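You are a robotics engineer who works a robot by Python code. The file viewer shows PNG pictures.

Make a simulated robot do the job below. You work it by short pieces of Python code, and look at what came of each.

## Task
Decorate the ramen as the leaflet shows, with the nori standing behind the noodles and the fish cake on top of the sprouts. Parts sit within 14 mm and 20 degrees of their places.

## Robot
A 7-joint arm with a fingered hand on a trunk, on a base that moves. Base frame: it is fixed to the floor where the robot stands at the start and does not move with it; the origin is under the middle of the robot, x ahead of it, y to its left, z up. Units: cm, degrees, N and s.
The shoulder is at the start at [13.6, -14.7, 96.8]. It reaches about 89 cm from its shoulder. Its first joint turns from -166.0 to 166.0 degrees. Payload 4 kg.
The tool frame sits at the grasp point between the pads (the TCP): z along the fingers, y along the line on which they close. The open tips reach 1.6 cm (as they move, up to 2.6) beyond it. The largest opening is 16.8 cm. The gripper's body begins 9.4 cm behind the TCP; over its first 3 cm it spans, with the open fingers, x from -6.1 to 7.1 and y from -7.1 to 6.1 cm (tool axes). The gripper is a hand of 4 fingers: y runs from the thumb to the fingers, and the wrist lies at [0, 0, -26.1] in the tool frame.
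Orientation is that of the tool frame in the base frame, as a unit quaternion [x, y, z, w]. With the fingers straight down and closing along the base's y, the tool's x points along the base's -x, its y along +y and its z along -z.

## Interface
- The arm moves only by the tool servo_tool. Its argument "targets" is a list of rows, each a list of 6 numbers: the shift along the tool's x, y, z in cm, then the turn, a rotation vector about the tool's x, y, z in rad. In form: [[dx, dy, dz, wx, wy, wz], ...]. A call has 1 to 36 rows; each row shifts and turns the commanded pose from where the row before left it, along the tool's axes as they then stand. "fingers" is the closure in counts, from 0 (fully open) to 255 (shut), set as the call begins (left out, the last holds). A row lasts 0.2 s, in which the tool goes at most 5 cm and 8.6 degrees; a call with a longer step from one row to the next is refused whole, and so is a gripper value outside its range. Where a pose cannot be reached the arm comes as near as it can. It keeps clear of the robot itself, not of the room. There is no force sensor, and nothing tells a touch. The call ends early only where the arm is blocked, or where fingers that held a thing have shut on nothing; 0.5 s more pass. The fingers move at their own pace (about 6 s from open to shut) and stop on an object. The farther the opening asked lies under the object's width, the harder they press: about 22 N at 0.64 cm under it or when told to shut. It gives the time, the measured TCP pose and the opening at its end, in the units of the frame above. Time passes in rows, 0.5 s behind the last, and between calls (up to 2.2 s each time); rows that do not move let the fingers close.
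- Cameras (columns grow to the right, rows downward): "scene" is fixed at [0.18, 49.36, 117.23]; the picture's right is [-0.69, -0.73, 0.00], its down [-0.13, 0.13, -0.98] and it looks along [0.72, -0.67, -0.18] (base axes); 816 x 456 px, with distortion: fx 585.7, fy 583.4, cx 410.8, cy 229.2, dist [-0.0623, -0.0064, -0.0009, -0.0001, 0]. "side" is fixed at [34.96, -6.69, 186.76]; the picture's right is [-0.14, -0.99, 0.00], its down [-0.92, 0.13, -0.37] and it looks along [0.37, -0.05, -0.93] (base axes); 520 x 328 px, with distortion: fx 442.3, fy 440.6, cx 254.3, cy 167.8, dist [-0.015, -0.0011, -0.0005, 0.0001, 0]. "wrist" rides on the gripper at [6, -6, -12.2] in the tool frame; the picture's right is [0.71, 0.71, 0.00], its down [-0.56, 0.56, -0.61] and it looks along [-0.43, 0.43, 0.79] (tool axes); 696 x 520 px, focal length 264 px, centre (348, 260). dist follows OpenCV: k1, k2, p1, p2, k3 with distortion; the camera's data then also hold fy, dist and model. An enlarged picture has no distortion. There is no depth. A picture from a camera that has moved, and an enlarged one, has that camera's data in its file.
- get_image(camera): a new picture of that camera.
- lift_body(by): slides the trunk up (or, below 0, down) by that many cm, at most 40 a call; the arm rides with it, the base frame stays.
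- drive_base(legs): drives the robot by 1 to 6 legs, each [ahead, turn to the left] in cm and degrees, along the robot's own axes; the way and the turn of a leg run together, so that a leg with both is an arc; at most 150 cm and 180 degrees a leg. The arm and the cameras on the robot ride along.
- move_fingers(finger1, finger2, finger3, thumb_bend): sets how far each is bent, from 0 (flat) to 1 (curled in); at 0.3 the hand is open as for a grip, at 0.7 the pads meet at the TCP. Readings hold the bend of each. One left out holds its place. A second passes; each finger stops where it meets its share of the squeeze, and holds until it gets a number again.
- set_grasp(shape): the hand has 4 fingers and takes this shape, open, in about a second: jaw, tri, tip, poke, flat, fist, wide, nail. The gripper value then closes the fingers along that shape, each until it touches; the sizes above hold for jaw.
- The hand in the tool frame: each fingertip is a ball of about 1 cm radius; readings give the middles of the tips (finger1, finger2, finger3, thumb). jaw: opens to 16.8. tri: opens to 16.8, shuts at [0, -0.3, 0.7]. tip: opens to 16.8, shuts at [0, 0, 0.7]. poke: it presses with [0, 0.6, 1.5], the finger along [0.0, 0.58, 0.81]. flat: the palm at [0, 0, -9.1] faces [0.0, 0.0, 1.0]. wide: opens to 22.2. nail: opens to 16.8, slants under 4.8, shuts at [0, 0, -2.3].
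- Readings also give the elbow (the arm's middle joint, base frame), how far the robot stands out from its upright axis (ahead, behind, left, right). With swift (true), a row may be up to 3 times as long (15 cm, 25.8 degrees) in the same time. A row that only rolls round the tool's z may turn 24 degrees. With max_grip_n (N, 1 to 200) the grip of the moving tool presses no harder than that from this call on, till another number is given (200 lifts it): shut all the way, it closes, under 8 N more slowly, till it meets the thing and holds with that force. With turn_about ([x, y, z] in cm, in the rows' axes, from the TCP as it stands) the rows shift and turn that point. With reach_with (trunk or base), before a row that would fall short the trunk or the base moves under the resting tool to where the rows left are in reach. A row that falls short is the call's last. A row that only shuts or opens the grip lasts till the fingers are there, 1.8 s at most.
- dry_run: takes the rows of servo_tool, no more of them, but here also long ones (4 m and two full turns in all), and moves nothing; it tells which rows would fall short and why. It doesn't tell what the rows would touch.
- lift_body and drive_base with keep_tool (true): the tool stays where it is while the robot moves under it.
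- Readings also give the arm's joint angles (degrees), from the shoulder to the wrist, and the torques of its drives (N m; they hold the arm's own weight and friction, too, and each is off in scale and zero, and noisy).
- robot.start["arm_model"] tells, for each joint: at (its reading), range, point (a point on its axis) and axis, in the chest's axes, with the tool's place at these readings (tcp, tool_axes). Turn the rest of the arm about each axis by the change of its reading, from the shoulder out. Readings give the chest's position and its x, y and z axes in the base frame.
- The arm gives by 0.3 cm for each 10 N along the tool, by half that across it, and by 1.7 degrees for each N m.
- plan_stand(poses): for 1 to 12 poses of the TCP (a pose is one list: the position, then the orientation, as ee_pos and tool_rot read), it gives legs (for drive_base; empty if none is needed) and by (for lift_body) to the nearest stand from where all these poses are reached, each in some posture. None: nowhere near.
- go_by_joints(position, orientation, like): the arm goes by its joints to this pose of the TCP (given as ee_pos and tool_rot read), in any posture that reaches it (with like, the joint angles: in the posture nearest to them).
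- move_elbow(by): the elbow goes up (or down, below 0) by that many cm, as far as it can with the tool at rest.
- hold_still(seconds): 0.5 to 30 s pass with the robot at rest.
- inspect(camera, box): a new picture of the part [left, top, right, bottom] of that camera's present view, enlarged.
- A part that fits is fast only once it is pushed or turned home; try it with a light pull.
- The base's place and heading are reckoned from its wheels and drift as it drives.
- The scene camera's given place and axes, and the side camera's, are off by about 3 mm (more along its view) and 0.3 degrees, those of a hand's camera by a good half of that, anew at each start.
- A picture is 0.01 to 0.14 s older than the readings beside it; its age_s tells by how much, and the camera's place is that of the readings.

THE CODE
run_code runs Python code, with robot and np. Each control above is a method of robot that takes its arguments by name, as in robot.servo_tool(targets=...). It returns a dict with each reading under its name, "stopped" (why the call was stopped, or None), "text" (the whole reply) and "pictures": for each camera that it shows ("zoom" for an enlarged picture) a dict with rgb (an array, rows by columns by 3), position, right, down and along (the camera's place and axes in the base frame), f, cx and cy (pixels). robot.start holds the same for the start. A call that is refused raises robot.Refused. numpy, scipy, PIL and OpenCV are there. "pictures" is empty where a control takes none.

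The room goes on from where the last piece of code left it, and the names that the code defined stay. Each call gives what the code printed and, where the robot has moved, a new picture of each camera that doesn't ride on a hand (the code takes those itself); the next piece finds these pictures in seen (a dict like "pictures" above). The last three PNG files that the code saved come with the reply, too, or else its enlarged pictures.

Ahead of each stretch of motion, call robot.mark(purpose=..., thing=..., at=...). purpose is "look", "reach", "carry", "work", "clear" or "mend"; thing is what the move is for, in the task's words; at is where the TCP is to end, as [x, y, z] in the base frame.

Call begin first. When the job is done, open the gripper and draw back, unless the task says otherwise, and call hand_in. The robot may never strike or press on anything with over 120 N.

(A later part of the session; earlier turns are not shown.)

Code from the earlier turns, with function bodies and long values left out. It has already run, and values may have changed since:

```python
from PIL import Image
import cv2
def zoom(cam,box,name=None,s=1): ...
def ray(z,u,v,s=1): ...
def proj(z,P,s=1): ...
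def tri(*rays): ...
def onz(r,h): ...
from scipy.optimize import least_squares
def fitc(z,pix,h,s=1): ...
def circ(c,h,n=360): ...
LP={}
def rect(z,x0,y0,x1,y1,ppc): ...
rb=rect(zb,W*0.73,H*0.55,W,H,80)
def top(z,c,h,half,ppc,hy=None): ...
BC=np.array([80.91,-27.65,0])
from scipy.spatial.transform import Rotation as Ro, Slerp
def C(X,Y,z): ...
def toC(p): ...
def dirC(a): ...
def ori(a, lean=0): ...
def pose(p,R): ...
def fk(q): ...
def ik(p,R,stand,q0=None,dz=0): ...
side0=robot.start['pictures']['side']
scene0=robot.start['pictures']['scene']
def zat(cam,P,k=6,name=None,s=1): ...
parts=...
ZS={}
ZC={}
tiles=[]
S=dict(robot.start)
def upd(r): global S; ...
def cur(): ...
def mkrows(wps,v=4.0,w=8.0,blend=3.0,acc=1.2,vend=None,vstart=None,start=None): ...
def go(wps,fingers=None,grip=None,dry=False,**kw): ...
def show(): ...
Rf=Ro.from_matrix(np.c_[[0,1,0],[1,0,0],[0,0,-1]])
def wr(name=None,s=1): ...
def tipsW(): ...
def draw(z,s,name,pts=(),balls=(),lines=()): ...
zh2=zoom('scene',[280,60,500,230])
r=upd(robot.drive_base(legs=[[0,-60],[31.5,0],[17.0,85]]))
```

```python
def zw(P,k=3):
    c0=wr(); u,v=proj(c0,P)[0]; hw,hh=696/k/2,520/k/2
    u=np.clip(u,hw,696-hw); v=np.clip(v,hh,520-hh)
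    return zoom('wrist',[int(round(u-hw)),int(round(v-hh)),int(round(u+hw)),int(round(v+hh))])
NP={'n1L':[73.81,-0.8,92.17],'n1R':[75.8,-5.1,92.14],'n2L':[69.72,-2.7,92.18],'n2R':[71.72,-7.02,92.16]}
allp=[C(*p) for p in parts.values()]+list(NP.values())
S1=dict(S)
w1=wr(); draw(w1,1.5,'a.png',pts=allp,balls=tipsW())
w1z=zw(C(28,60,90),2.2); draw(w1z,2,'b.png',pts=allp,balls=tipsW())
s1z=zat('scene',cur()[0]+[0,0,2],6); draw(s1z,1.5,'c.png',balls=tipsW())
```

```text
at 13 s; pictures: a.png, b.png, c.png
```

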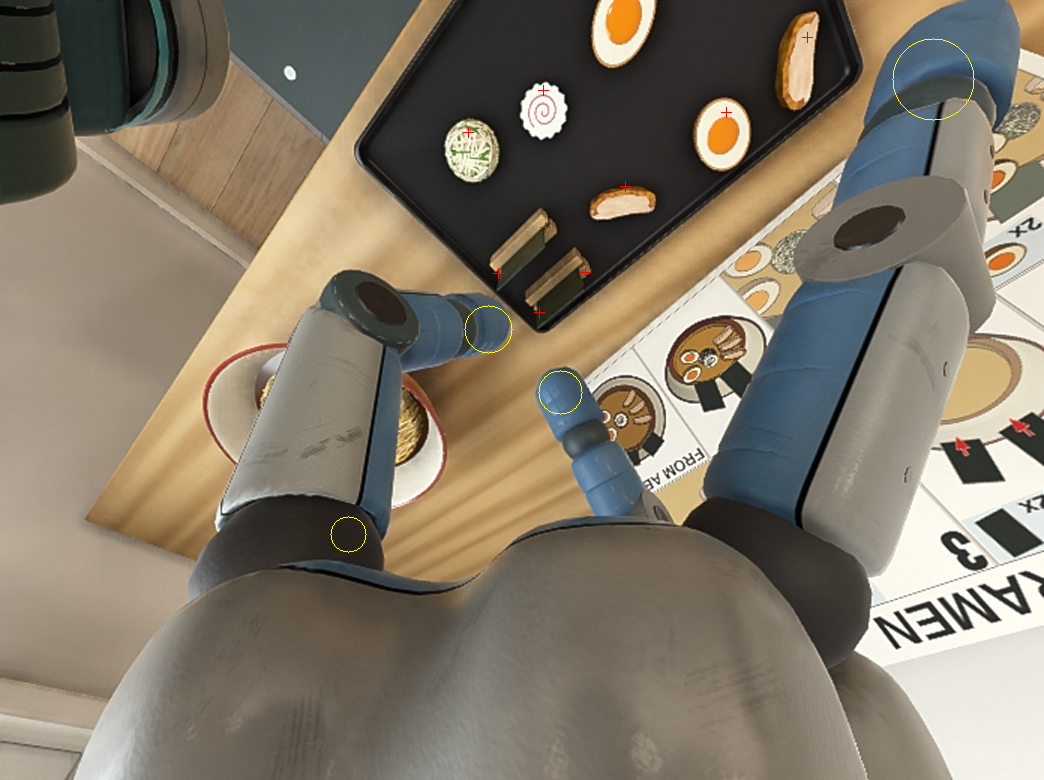

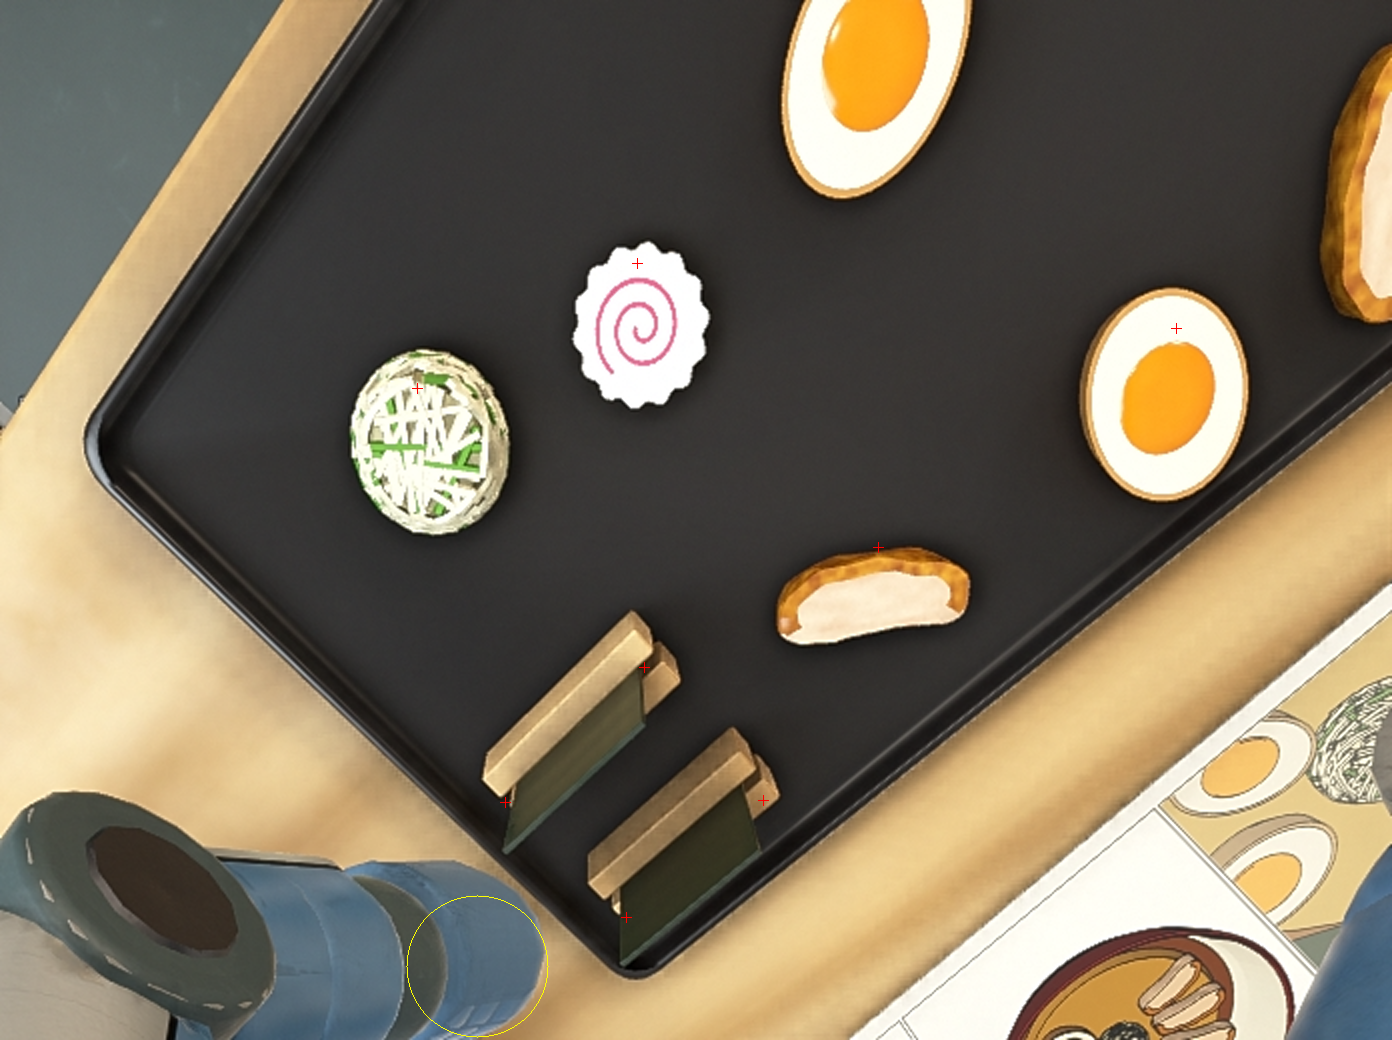

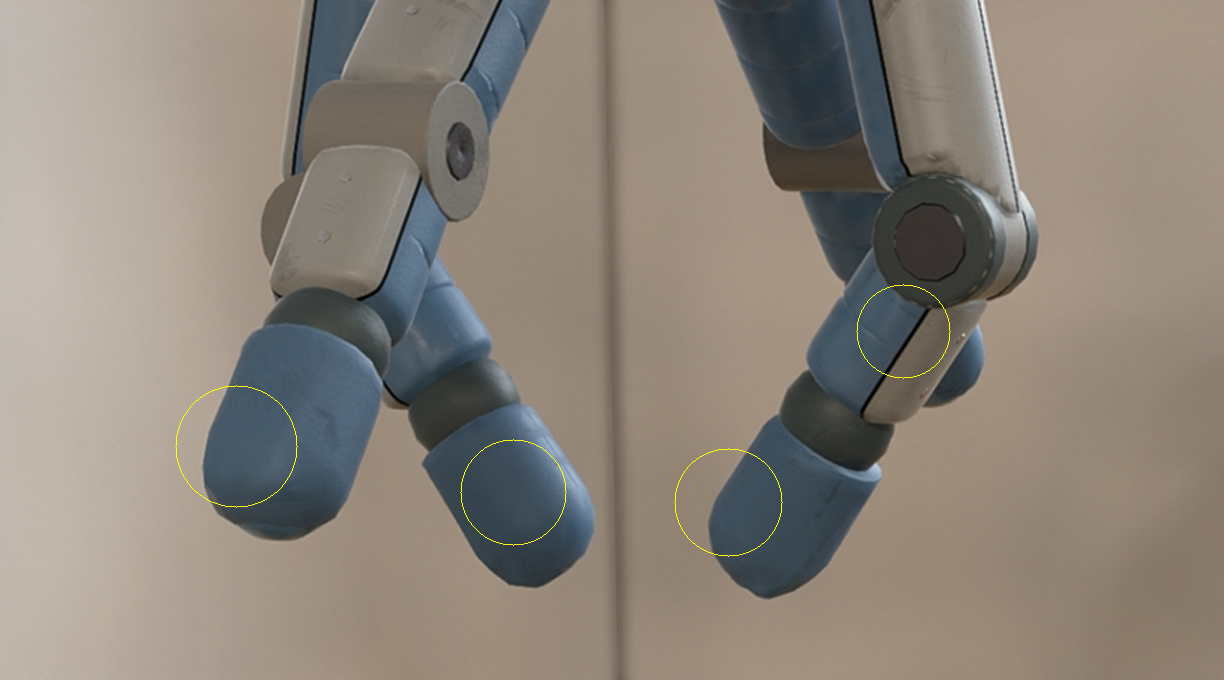

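```python
def yolk(z,P,rad=2.2):
    # centre of the yolk on its plane, by an ellipse fit of the orange blob
    im=z['rgb'].astype(float); u=proj(z,P)[0]; rr=rad*z['f']/((P-z['position'])@z['along'])
    m=((im[...,0]>190)&(im[...,0]-im[...,2]>110)).astype('uint8')
    m=cv2.morphologyEx(m,cv2.MORPH_OPEN,np.ones((7,7)))
    cs,_=cv2.findContours(m,cv2.RETR_EXTERNAL,cv2.CHAIN_APPROX_NONE)
    c=min(cs,key=lambda c:np.linalg.norm(c[:,0].mean(0)-u)); return np.array(cv2.fitEllipse(c)[0])
OBS=[]
def addobs(z,s,lst):
    for P,uv in lst: OBS.append((z,s,np.array(P,float),np.array(uv,float)))
addobs(w1z,2,[(NP['n2L'],(644,724)),(NP['n2R'],(504,852)),(NP['n1L'],(760,852)),(NP['n1R'],(622,963)),(C(18.08,66.48,86.88),(1167,396)),(C(19.77,56.43,86.88),(876,57)),(C(26.54,56.66,85.88),(642,326)),([68.79,-2.45,87.2],(631,626)),([71.31,-7.81,87.16],(483,775))])
addobs(w1,1.5,[(C(111.11,47.05,84.6),(86,519))])
rimpix=[(204,400),(240,352),(221,452),(446,455),(420,497),(428,389)]
PIV=C(35,60,88)
def W2O(P,x=None):
    x=XC if x is None else x
    return Ro.from_rotvec(np.radians(x[3:6])).apply(np.array(P)-PIV)+PIV+x[:3]
def O2W(P,x=None):
    x=XC if x is None else x
    return Ro.from_rotvec(np.radians(x[3:6])).inv().apply(np.array(P)-PIV-x[:3])+PIV
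RIM=[(w1,1.5,p) for p in rimpix]
def res(x):
    o=[]
    for z,s,P,uv in OBS:
        oo,d=ray(z,*uv,s); v=W2O(P,x)-oo; dist=np.linalg.norm(v); o+=list(np.cross(v,d)/(0.03+0.00006*dist**2))
    for z,s,uv in RIM:
        oo,d=ray(z,*uv,s); a=O2W(oo,x); b=O2W(oo+d,x)-a; p=onz((a,b),93.2); o.append((np.linalg.norm((p-BC)[:2])-11.02)/0.15)
    o+=[x[3]/0.35,x[4]/0.35]
    return np.array(o)
so=least_squares(res,np.zeros(6)); XC=so.x; print(XC,toC(XC[:3]),so.fun,np.sqrt(np.diag(np.linalg.inv(so.jac.T@so.jac))))
draw(s1z,1.5,'c.png',balls=O2W(tipsW()))
draw(w1,1.5,'a.png',pts=W2O(allp),lines=[W2O(circ([BC[0],BC[1],11.02],93.2)),W2O([LP['BR']+(LP['BL']-LP['BR'])*0.6,LP['BR'],LP['TR']])]);
```

```text
[ 1.11 -0.37  0.23 -0.51 -0.01 -0.81] [0.8  0.86 0.23] [-0.61 -0.56 -0.17 -1.07 -0.56 -0.3  -0.14 -0.74 -0.08 -0.63 -0.61 -0.25
  0.39  0.22  0.17 -0.16 -0.15 -0.03 -0.08  0.26  0.   -0.87  0.35 -0.23
 -0.13 -0.08 -0.03  0.62  0.01  0.46  0.46  1.43  1.96  0.14  1.11  7.55
 -1.45 -0.04] [0.04 0.03 0.1  0.2  0.29 0.14]
at 13 s; pictures: c.png, a.png
```

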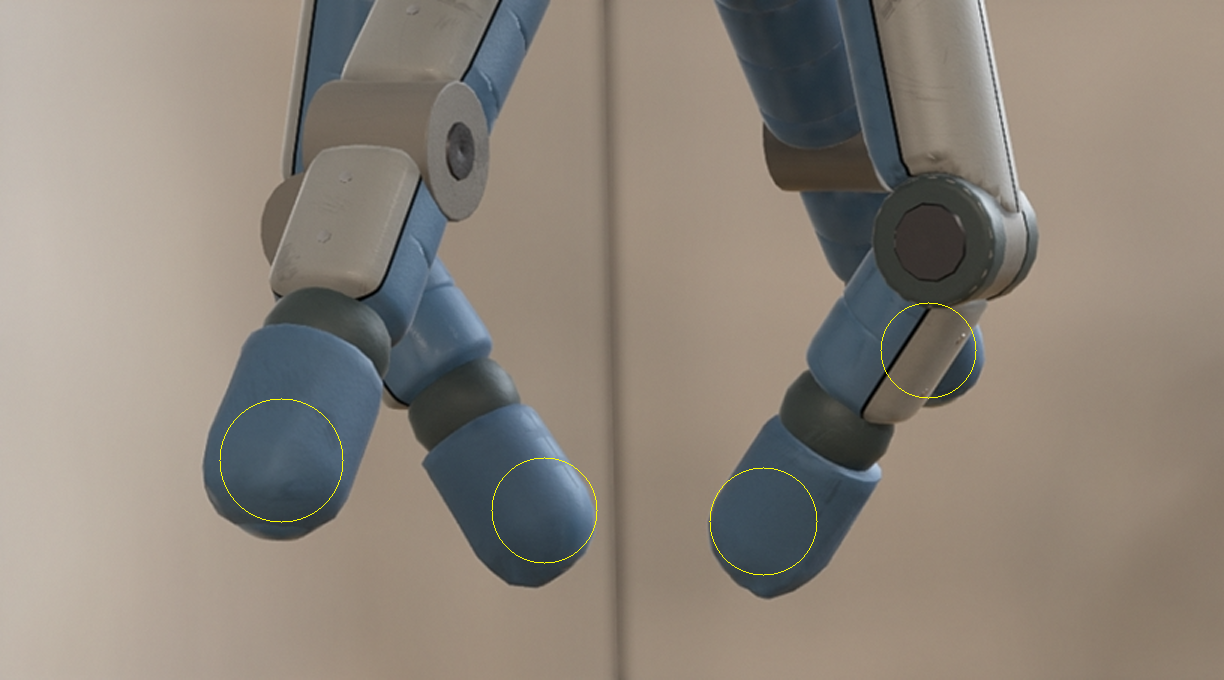

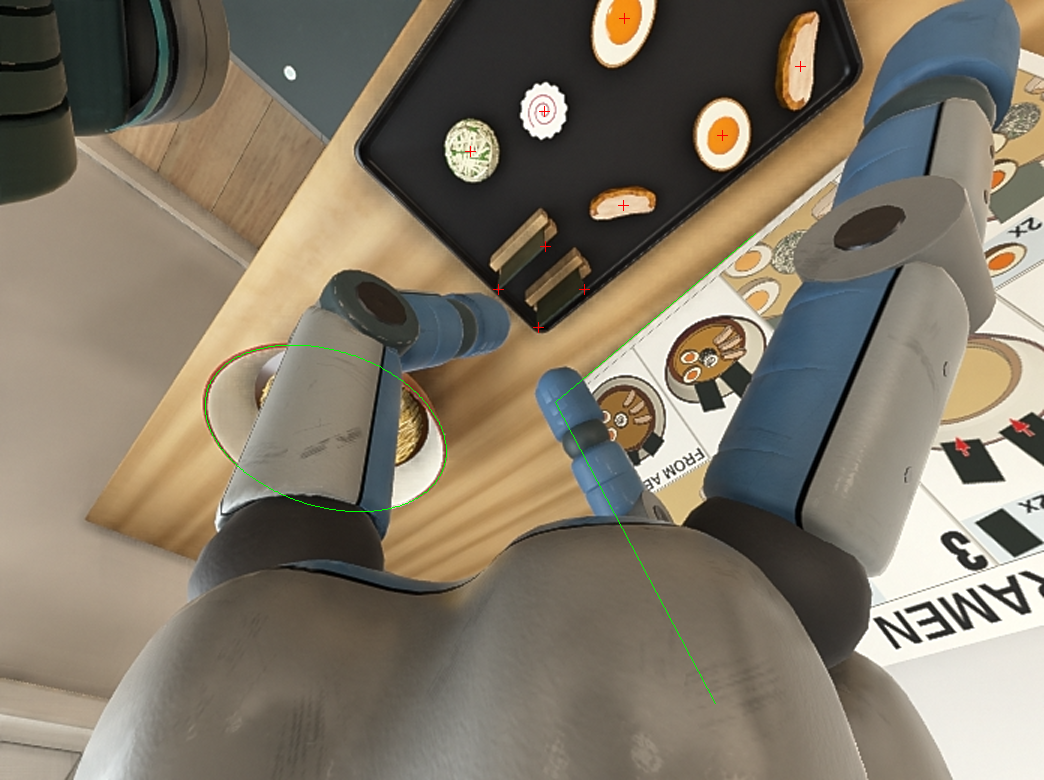

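```python
def rimobs(z,n=14):
    im=z['rgb'].astype(float); m=(im[...,0]-im[...,1]>65)&(im[...,1]<120)&(im[...,2]>im[...,1]-18)
    vv,uu=np.nonzero(m); out={}
    for u,v in zip(uu,vv):
        oo,d=ray(z,u,v)
        if d[2]>-0.1: continue
        a=O2W(oo); p=onz((a,O2W(oo+d)-a),93.2)-BC
        if abs(np.linalg.norm(p[:2])-11.02)<0.7: out.setdefault(int(np.degrees(np.arctan2(p[1],p[0]))//5),[]).append((u,v))
    ks=[k for k in sorted(out) if len(out[k])>5]; ks=ks[::max(1,len(ks)//n)]
    return [(z,1,np.mean(out[k],0)) for k in ks]
RIM=rimobs(w1,8)
so=least_squares(res,np.zeros(6)); XC=so.x; print(XC,toC(XC[:3]),so.fun)
def O(X,Y,z): return W2O(C(X,Y,z))
def oriO(a,lean=0,roll=0): return ori(a+XC[5],lean)*Ro.from_euler('y',roll,degrees=True)
def tcp_for(P,R,tz=0.7): return np.array(P)-R.apply([0,0,tz])
Rn=oriO(90,0,-10); print(toC(Rn.apply([-12.4,0,-2])),toC(Rn.apply([0,0,-26])))
gN2=tcp_for(O(34.08,62.16,91.1),Rn); print(toC(gN2))
go([(gN2+[0,0,3.5],Rn),(gN2,Rn)],dry=True)
```

```text
[ 1.1  -0.4   0.35 -0.12  0.   -0.75] [0.82 0.83 0.35] [ 0.16 -0.25  0.06 -0.22 -0.24 -0.04  0.4  -0.21  0.18  0.02 -0.13  0.03
 -0.14  0.36  0.1  -0.23 -0.5  -0.1   0.13  0.12  0.01 -0.55  0.49 -0.15
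  0.28  0.1   0.07 -0.02 -0.16  0.34  0.1   0.11  0.09  0.07  0.01  0.05
  0.04  0.    0.06  0.14  0.22  0.03 -0.34  0.01]
[11.86 -0.15  4.12] [-4.51  0.06 25.61]
[34.8  63.   92.13]
8 every row is in reach
fingertips at the last pose, as now bent (base frame): [[66.6, 6.2, 91.3], [73.6, -4.4, 91.6], [76.6, -16.1, 95.5], [69.8, -6.1, 91.5]]
at 13 s; pictures: scene, side
```

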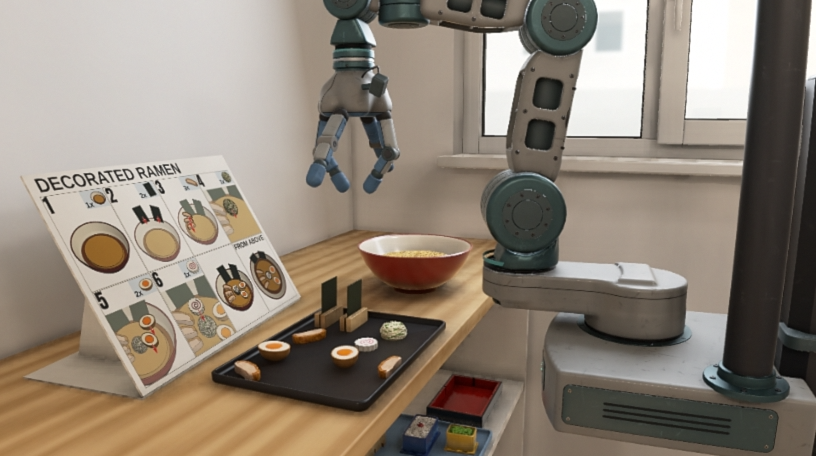

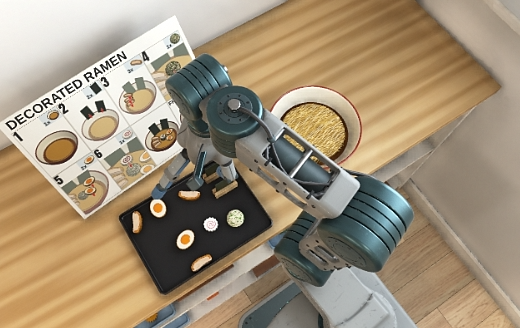

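```python
def BO(r,a,z): return W2O(BC+r*dirC(a)+np.array([0,0,z]))
def nori_pose(a,rb=7.95,zb=89.25,tilt=18,L=6.1,roll=-10):
    Rs=oriO(a,tilt); P=BO(rb,a,zb)-Rs.apply([0,0,L]); R=Rs*Ro.from_euler('y',roll,degrees=True)
    return tcp_for(P,R),R
def dry(wps):
    p,R=cur();rows=[]
    for pn,Rn_ in wps:
        rows.append([float(x) for x in np.r_[R.inv().apply(np.array(pn)-p),(R.inv()*Rn_).as_rotvec()]]);p,R=np.array(pn),Rn_
    print(robot.dry_run(targets=rows)['text'])
pp,Rp=nori_pose(69.6); print(toC(pp),toC(Rp.apply([0,0,-26])))
dry([(gN2,Rn),(gN2+[0,0,10],Rn),(pp+[0,0,6],Rp),(pp,Rp)])
robot.mark(purpose='reach',thing='nori',at=[float(x) for x in gN2])
go([(gN2+[0,0,3],Rn)],fingers=230,grip=6); show()
w2z=zw(cur()[0]+[0,0,-2],2.5); draw(w2z,1.5,'a.png',pts=W2O(allp),balls=tipsW())
s2z=zat('scene',O2W(cur()[0])-[0,0,1],6); draw(s2z,1.5,'b.png',balls=O2W(tipsW()));
```

```text
[63.39 71.78 96.1 ] [-1.36  9.01 24.35]
would fall short: row 3, 4 (row 3: joint 5 at its end (1 is at the shoulder); short by 14.1 cm and 13.0 degrees; another posture of the arm reaches the last pose; with reach_with the robot looks for a place from which the rows are in reach)
fingertips at the last pose, as now bent (base frame): [[90.6, -15.0, 95.3], [93.4, -27.4, 95.0], [93.4, -39.3, 99.3], [89.4, -27.7, 96.1]]
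t 14.9 C [34.93 62.91 95.1 ] yaz 89.5 z [ 0.18 -0.   -0.98] gap 1.6 bend [0.06, 0.66, 0.05, 0.66] 
 tips [[12.39, 0.04, -1.31], [0.12, 1.78, 0.66], [-12.46, 0.04, -1.37], [-0.04, -1.79, 0.71]] 
 q [-1.1, -25.9, -7.8, 126.8, 20.8, 64.4, 10.3] tau [-1.43, -0.16, -5.64, -6.92, 0.27, 0.13, 0.01] chest [31.61, -30.91, 104.77]
at 15 s; pictures: scene, side, a.png, b.png
```

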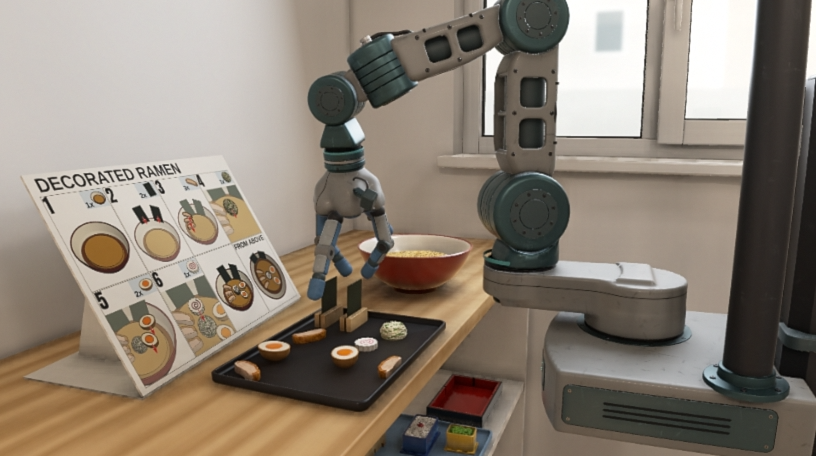

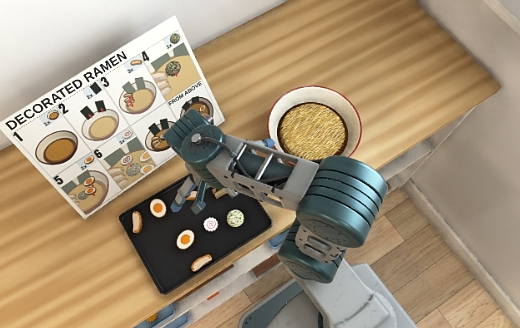

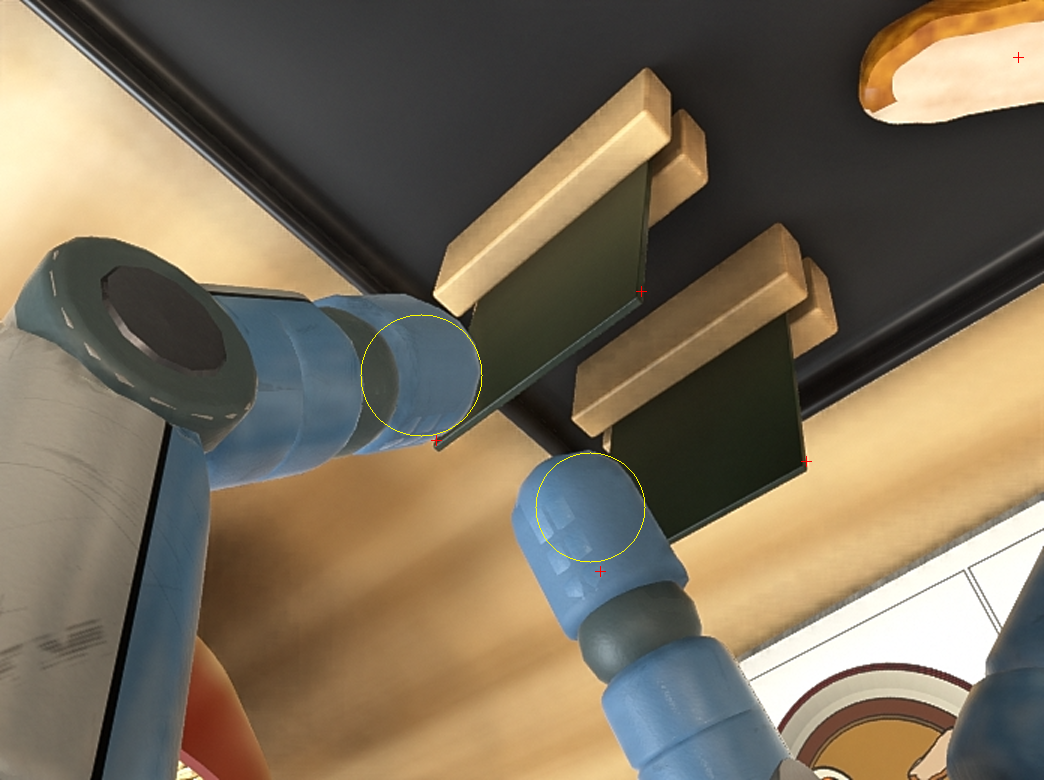

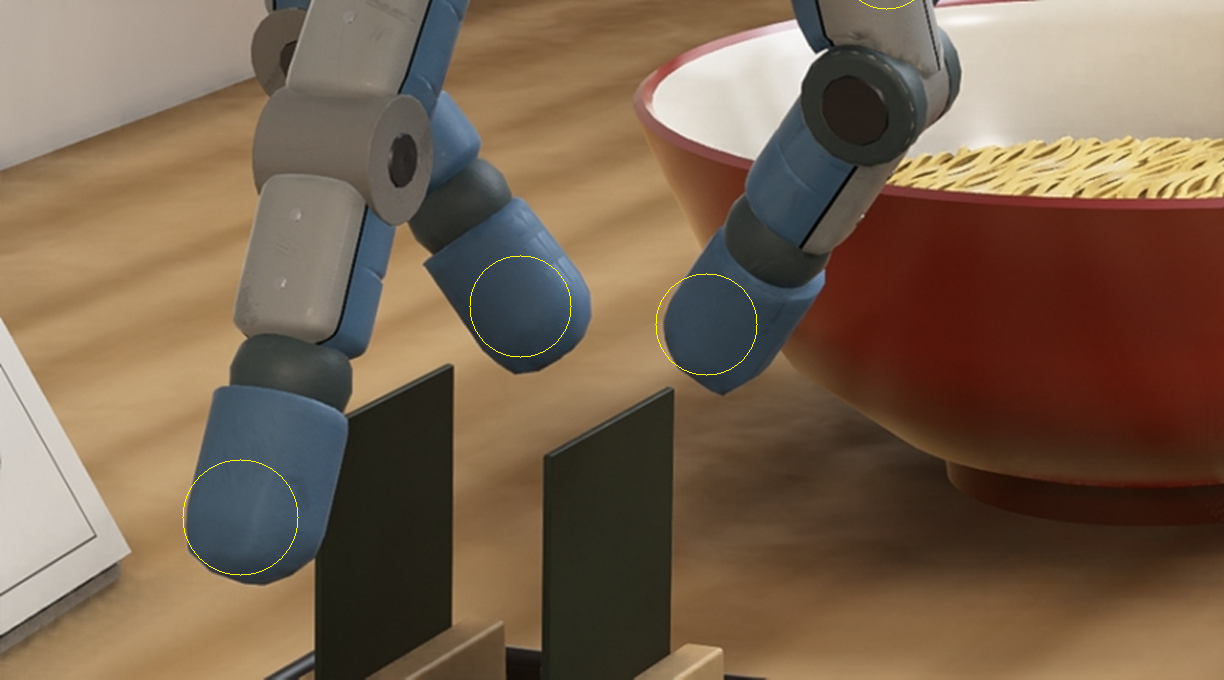

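```python
addobs(w2z,1.5,[(NP['n2L'],(640,299)),(NP['n2R'],(437,449)),(NP['n1L'],(804,468))])
so=least_squares(res,np.zeros(6)); XC=so.x; print(XC,toC(XC[:3]))
def stand():
    c=S['chest position']; a=S['chest axes'][0]; return [c[0],c[1],np.degrees(np.arctan2(a[1],a[0]))]
for roll in (-10,-5):
  for tilt in (10,15,20,25):
    Rn_=oriO(90,0,roll); g=tcp_for(O(34.08,62.16,91.1),Rn_)
    pp,Rp=nori_pose(69.6,tilt=tilt,roll=roll); pq,Rq=nori_pose(69.6,zb=94.8,rb=6.5,tilt=tilt*0.4,roll=roll)
    print(roll,tilt,[np.round(ik(a,b,stand(),np.array(S['joint angles']),dz)[0]) for dz in (0,5.7) for a,b in ((pq,Rq),(pp,Rp))])
    dry([(g,Rn_),(g+[0,0,9.8],Rn_),(pq,Rq),(pp,Rp)])
```

```text
[ 1.1  -0.4   0.5   0.    0.12 -0.72] [0.82 0.83 0.5 ]
-10 10 [array([ 19.,  -9.,  18.,  83.,  63.,  80., -51.]), array([ 23., -11.,  29.,  79.,  53.,  80., -42.]), array([ 25., -12.,  14.,  99.,  29.,  71., -18.]), array([ 25., -11.,  28.,  91.,  26.,  71., -17.])]
every row is in reach
fingertips at the last pose, as now bent (base frame): [[89.8, -15.0, 95.6], [92.2, -27.4, 95.4], [92.0, -39.3, 99.7], [88.8, -27.6, 96.0]]
-10 15 [array([ 16.,  -4.,  24.,  74.,  80.,  81., -69.]), array([ 20.,  -9.,  35.,  72.,  68.,  83., -58.]), array([ 25., -13.,  17.,  95.,  32.,  73., -21.]), array([ 25., -13.,  36.,  79.,  39.,  78., -29.])]
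would fall short: row 3, 4 (row 3: joint 5 at its end (1 is at the shoulder); short by 0.9 cm and 1.0 degrees; another posture of the arm reaches the last pose; with reach_with the robot looks for a place from which the rows are in reach)
fingertips at the last pose, as now bent (base frame): [[90.3, -15.0, 95.5], [92.7, -27.4, 95.2], [92.8, -39.3, 99.5], [89.3, -27.6, 96.1]]
-10 20 [array([ 16.,  -5.,  25.,  74.,  80.,  82., -69.]), array([ 22., -11.,  36.,  73.,  64.,  84., -55.]), array([ 25., -13.,  20.,  91.,  36.,  76., -25.]), array([ 23., -11.,  45.,  68.,  61.,  83., -51.])]
would fall short: row 3, 4 (row 3: joint 5 at its end (1 is at the shoulder); short by 3.5 cm and 3.0 degrees; another posture of the arm reaches the last pose; with reach_with the robot looks for a place from which the rows are in reach)
fingertips at the last pose, as now bent (base frame): [[90.8, -14.9, 95.3], [93.2, -27.4, 94.9], [93.7, -39.2, 99.3], [89.9, -27.6, 96.1]]
-10 25 [array([ 17.,  -5.,  26.,  75.,  79.,  82., -68.]), array([ 25., -13.,  37.,  73.,  58.,  86., -49.]), array([ 25., -13.,  23.,  87.,  43.,  78., -32.]), array([ 25., -13.,  46.,  69.,  57.,  84., -48.])]
would fall short: row 3, 4 (row 3: joint 5 at its end (1 is at the shoulder); short by 5.8 cm and 5.0 degrees; another posture of the arm reaches the last pose; with reach_with the robot looks for a place from which the rows are in reach)
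fingertips at the last pose, as now bent (base frame): [[91.3, -14.9, 95.1], [93.6, -27.3, 94.5], [94.5, -39.2, 98.9], [90.4, -27.5, 96.0]]
-5 10 [array([ 27., -13.,  13.,  88.,  35.,  82., -27.]), array([ 28., -12.,  24.,  84.,  27.,  82., -21.]), array([ 27., -10.,  13.,  99.,  15.,  72., -10.]), array([ 27.,  -8.,  27.,  92.,  14.,  72., -10.])]
every row is in reach
fingertips at the last pose, as now bent (base frame): [[90.0, -15.0, 96.6], [92.2, -27.4, 95.4], [91.8, -39.7, 98.7], [88.8, -27.6, 96.0]]
-5 15 [array([ 24., -11.,  19.,  81.,  56.,  85., -46.]), array([ 29., -15.,  33.,  73.,  48.,  87., -40.]), array([ 27., -10.,  15.,  96.,  17.,  74., -12.]), array([ 28., -10.,  34.,  82.,  20.,  79., -15.])]
would fall short: row 4 (row 4: the arm can't take that pose from this posture; short by 3.9 cm and 6.0 degrees; another posture of the arm reaches the last pose; with reach_with the robot looks for a place from which the rows are in reach)
fingertips at the last pose, as now bent (base frame): [[90.6, -15.0, 96.5], [92.7, -27.4, 95.1], [92.6, -39.6, 98.5], [89.3, -27.6, 96.1]]
-5 20 [array([ 24., -11.,  21.,  79.,  59.,  86., -50.]), array([ 41., -20.,  41.,  59., -24., 101.,  26.]), array([ 28., -10.,  18.,  93.,  19.,  77., -14.]), array([ 31., -17.,  44.,  68.,  44.,  87., -36.])]
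would fall short: row 3, 4 (row 3: the arm can't take that pose from this posture; short by 1.7 cm and 1.0 degrees; another posture of the arm reaches the last pose; with reach_with the robot looks for a place from which the rows are in reach)
fingertips at the last pose, as now bent (base frame): [[91.2, -14.9, 96.3], [93.2, -27.4, 94.8], [93.3, -39.6, 98.3], [89.9, -27.6, 96.0]]
-5 25 [array([ 26., -13.,  21.,  79.,  56.,  87., -46.]), array([ 31.,  -8.,  47.,  52., -18., 107.,  17.]), array([ 28., -11.,  21.,  89.,  23.,  80., -17.]), array([ 42., -23.,  53.,  53., -22., 100.,  24.])]
would fall short: row 3, 4 (row 3: the arm can't take that pose from this posture; short by 4.1 cm and 3.0 degrees; another posture of the arm reaches the last pose; with reach_with the robot looks for a place from which the rows are in reach)
fingertips at the last pose, as now bent (base frame): [[91.7, -14.9, 96.1], [93.6, -27.3, 94.5], [94.1, -39.5, 98.0], [90.4, -27.5, 96.0]]
at 15 s; pictures: scene, side
```

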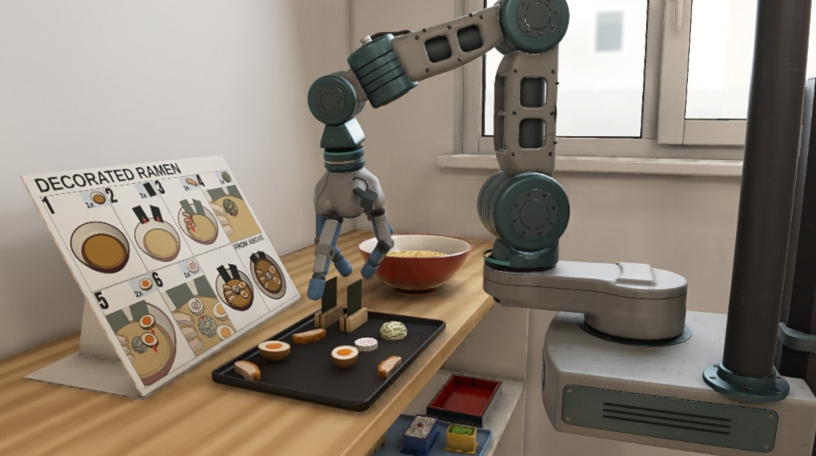

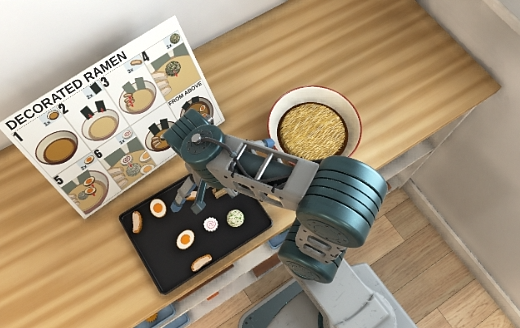

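```python
def grip(f,n=1,force=None):
    a=dict(targets=[[0]*6]*n,fingers=int(round(f)))
    if force: a['max_grip_n']=force
    return upd(robot.servo_tool(**a))
def look(k=2.5,dz=-2,ks=6):
    a=zw(cur()[0]+[0,0,dz],k); draw(a,1.5,'a.png')
    b=zat('scene',O2W(cur()[0])+[0,0,dz],ks); draw(b,1.5,'b.png',balls=O2W(tipsW()))
    return a,b
Rn=oriO(90,0,-5); gN2=tcp_for(O(34.08,62.16,91.1),Rn)
robot.mark(purpose='reach',thing='nori',at=[float(x) for x in gN2])
go([(gN2,Rn)],v=1.5,acc=0.6); show()
grip(255,force=6); show()
w3,s3=look()
```

```text
t 16.3 C [34.72 62.79 92.29] yaz 89.0 z [ 0.08 -0.   -1.  ] gap 1.6 bend [0.05, 0.66, 0.05, 0.66] 
 tips [[12.39, 0.04, -1.31], [0.12, 1.78, 0.66], [-12.46, 0.04, -1.37], [-0.04, -1.79, 0.71]] 
 q [1.7, -22.3, -7.2, 131.1, 8.1, 57.7, 16.2] tau [-0.33, 0.0, -5.88, -6.88, 0.07, 0.22, -0.02] chest [31.63, -30.91, 104.77]
t 17.9 C [34.68 62.82 92.29] yaz 89.1 z [ 0.08 -0.   -1.  ] gap 0.03 bend [0.14, 0.71, 0.15, 0.72] 
 tips [[11.41, 0.0, -0.63], [0.03, 0.8, 0.63], [-11.18, -0.03, -0.31], [0.03, -0.85, 0.62]] 
 q [1.7, -22.3, -7.2, 131.0, 8.1, 57.7, 16.1] tau [-1.21, -0.22, -6.14, -6.48, 0.17, 0.37, -0.05] chest [31.63, -30.9, 104.77]
at 18 s; pictures: scene, side, a.png, b.png
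```

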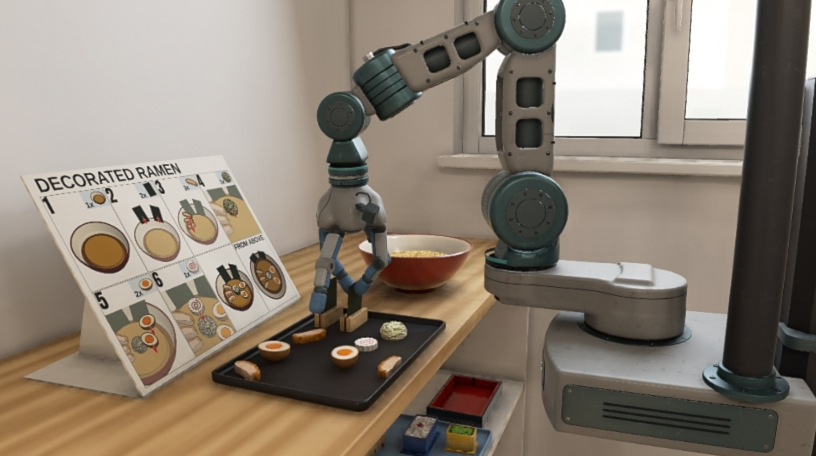

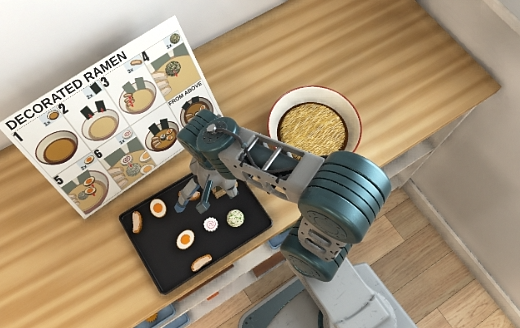

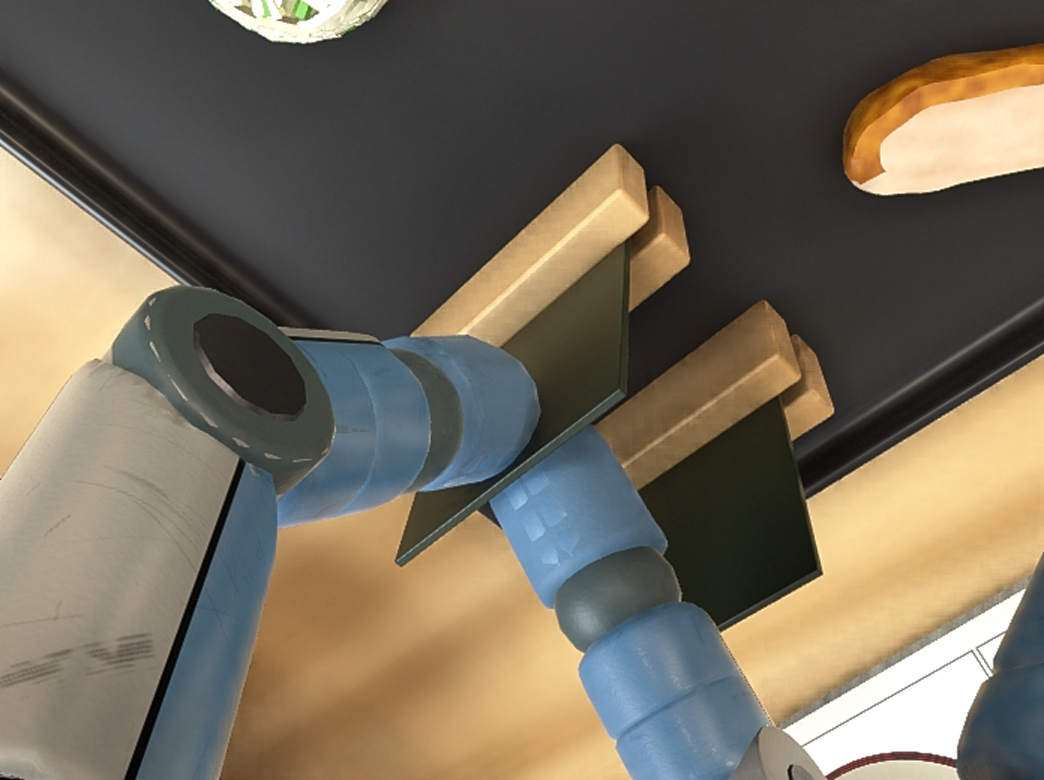

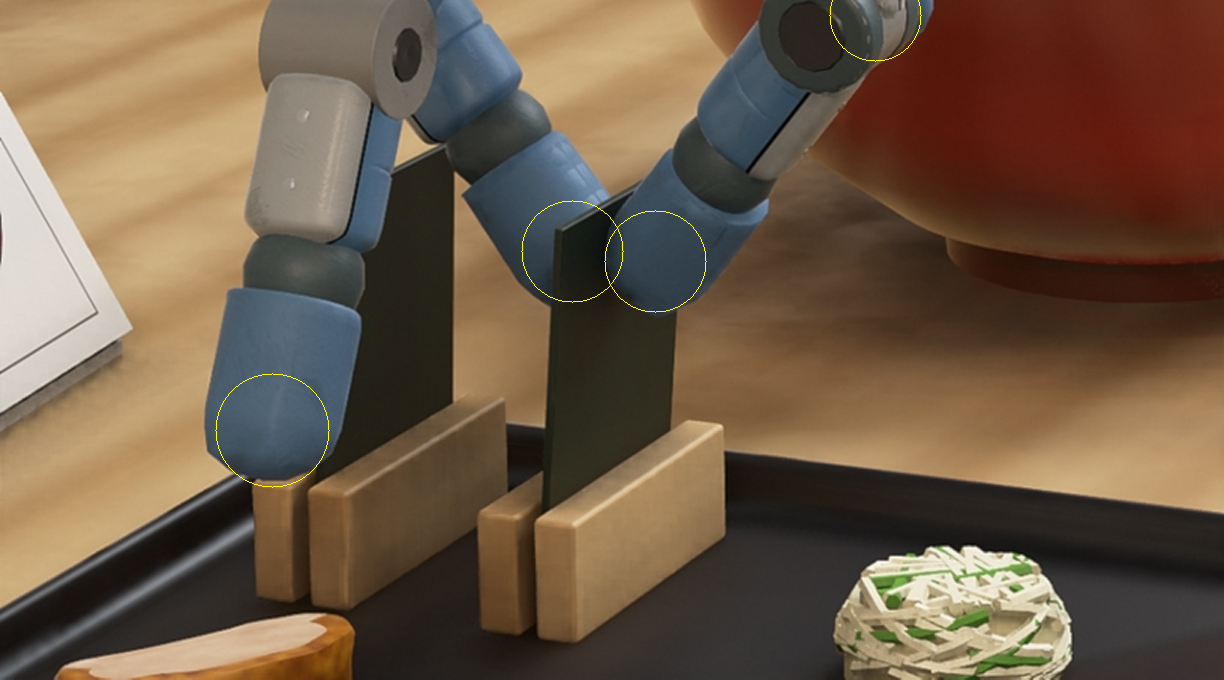

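```python
pp,Rp=nori_pose(69.6,tilt=18,roll=-5)
robot.mark(purpose='carry',thing='nori',at=[float(x) for x in pp])
upd(robot.lift_body(by=5.5)); show()
w4,s4=look(dz=-3,ks=5)
pq,Rq=nori_pose(69.6,zb=94.8,rb=6.5,tilt=8,roll=-5)
dry([(gN2+[1,0,10],Rn),(pq,Rq),(pp,Rp),(pp-Rp.apply([0,0,3]),Rp)])
```

```text
t 19.2 C [34.57 62.89 97.86] yaz 89.1 z [ 0.08 -0.   -1.  ] gap 0.04 bend [0.25, 0.71, 0.27, 0.72] 
 tips [[10.02, 0.06, 0.33], [0.03, 0.8, 0.63], [-9.91, -0.02, 0.47], [0.03, -0.85, 0.62]] 
 q [2.0, -22.9, -7.0, 130.8, 8.1, 57.8, 16.4] tau [-0.69, 0.03, -6.21, -6.76, 0.26, 0.24, -0.06] chest [31.61, -30.9, 110.25]
would fall short: row 4 (row 4: the arm can't take that pose from this posture; short by 2.1 cm and 0.0 degrees; another posture of the arm reaches the last pose; with reach_with the robot looks for a place from which the rows are in reach)
fingertips at the last pose, as now bent (base frame): [[91.7, -17.4, 98.0], [93.2, -27.3, 98.3], [93.4, -37.1, 99.5], [91.7, -27.4, 98.8]]
at 19 s; pictures: scene, side, a.png, b.png
```

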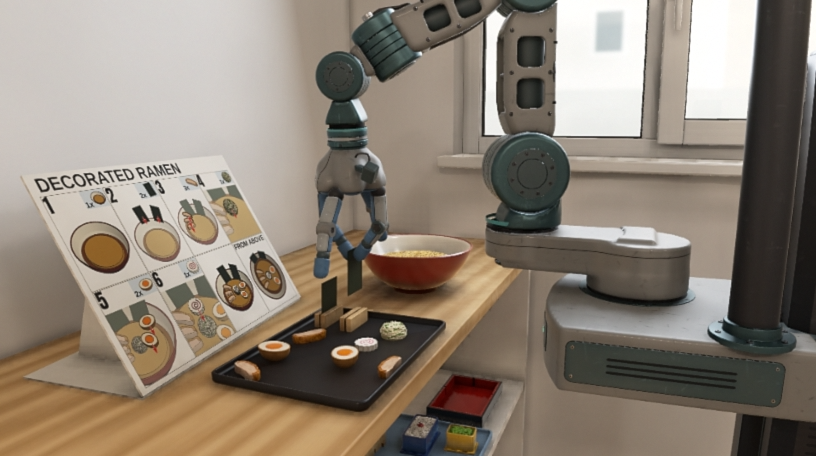

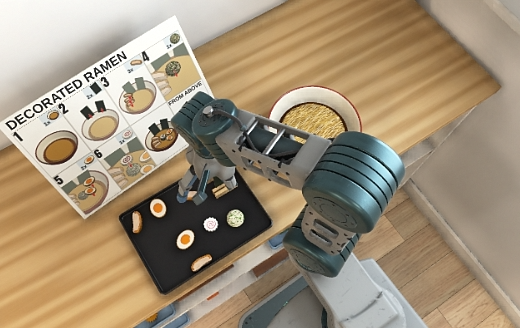

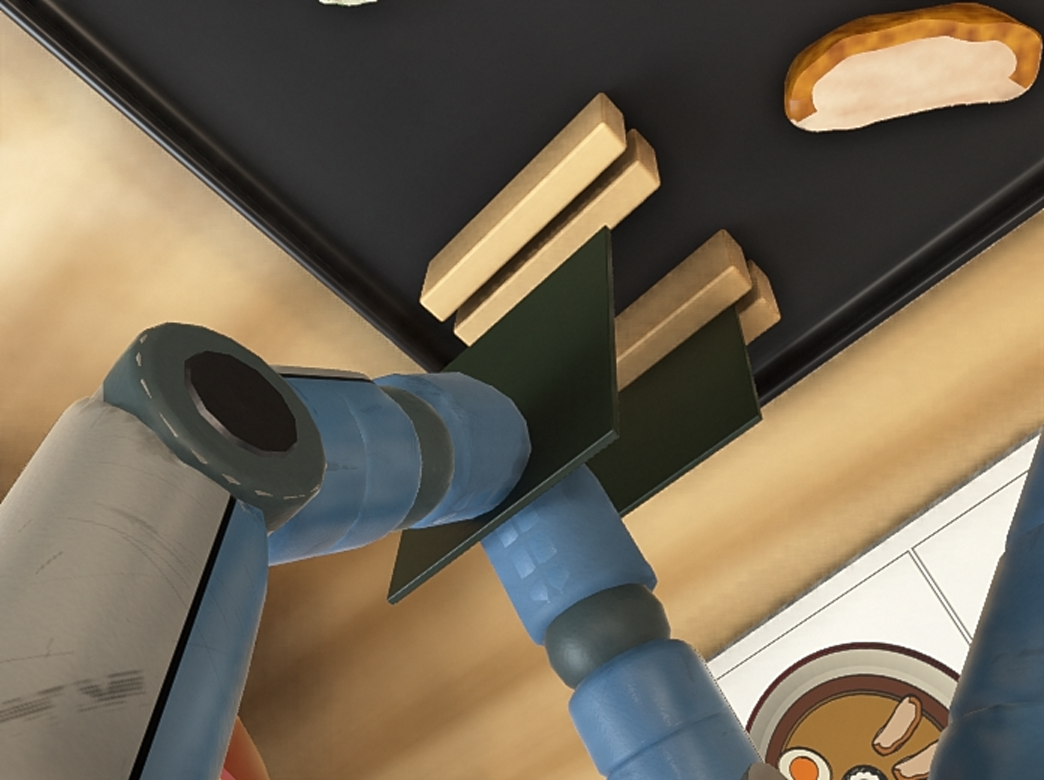

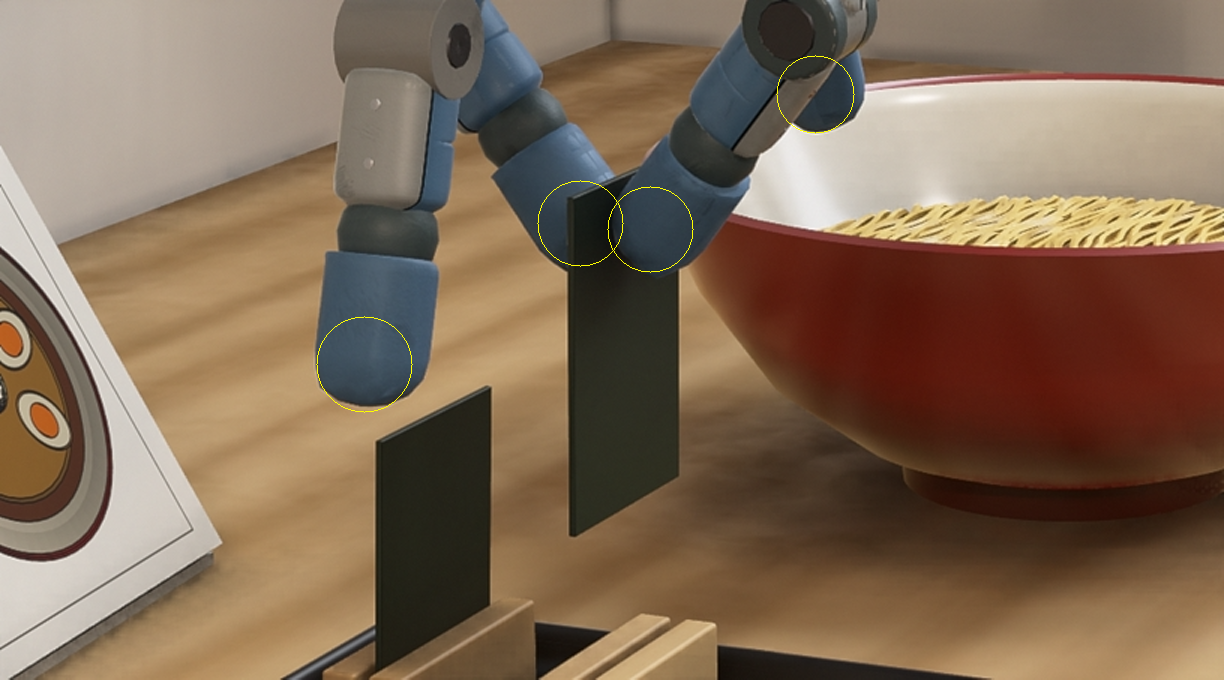

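```python
upd(robot.hold_still(seconds=1.0)); show()
```

```text
t 20.2 C [34.56 62.9  97.88] yaz 89.1 z [ 0.08 -0.   -1.  ] gap 0.04 bend [0.26, 0.71, 0.28, 0.72] 
 tips [[9.79, 0.05, 0.41], [0.03, 0.8, 0.63], [-9.74, 0.0, 0.41], [0.03, -0.85, 0.62]] 
 q [2.0, -22.9, -7.1, 130.8, 8.1, 57.8, 16.3] tau [-0.8, -0.34, -6.06, -6.86, 0.17, 0.18, -0.02] chest [31.62, -30.89, 110.25]
at 20 s; pictures: scene, side
```

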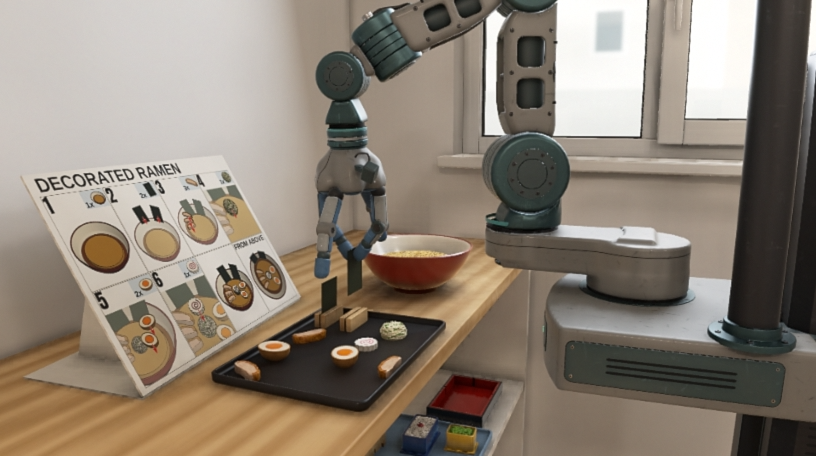

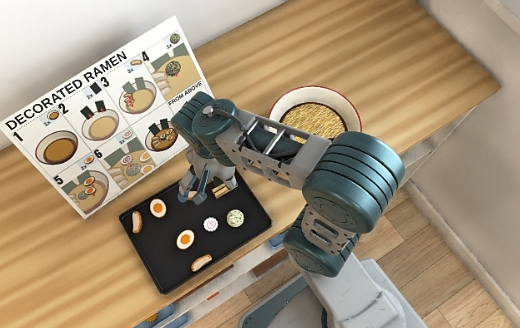

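```python
def rayO(z,u,v,s=1):
    o,d=ray(z,u,v,s); a=W2O(o); return a,W2O(o+d)-a
def toT(P): p,R=cur(); return R.inv().apply(np.array(P)-p)
tl,e1=tri(ray(w4,616,433,1.5),rayO(s4,571,197,1.5)); bl,e2=tri(ray(w4,608,227,1.5),rayO(s4,573,537,1.5))
print(toC(tl),e1,toC(bl),e2,toT(tl),toT(bl),np.linalg.norm(tl-bl))
trr=onz(ray(w4,391,601,1.5),tl[2]); print(toC(trr),toT(trr))
for tilt in (14,16,18):
    pp,Rp=nori_pose(69.6,tilt=tilt,roll=-5)
    dry([(gN2+[1,0,10],Rn),(pq,Rq),(pp,Rp),(pp+[0,0,3]+0.6*dirC(70),oriO(70,tilt-6,-5))])
```

```text
[32.56 62.85 98.28] [0.02, 0.02] [32.63 63.02 91.03] [0.05, 0.05] [ 1.96 -0.09 -0.56] [2.49 0.1  6.67] 7.255880231111098
[37.25 62.8  98.28] [-2.71 -0.06 -0.18]
every row is in reach
fingertips at the last pose, as now bent (base frame): [[91.0, -17.9, 98.1], [92.6, -27.6, 98.7], [92.6, -37.3, 99.7], [91.0, -27.7, 98.9]]
every row is in reach
fingertips at the last pose, as now bent (base frame): [[91.2, -17.9, 98.1], [92.8, -27.6, 98.6], [92.8, -37.3, 99.7], [91.2, -27.7, 98.9]]
every row is in reach
fingertips at the last pose, as now bent (base frame): [[91.4, -17.9, 98.0], [93.0, -27.6, 98.5], [93.1, -37.2, 99.6], [91.4, -27.7, 98.8]]
at 20 s; pictures: scene, side
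```

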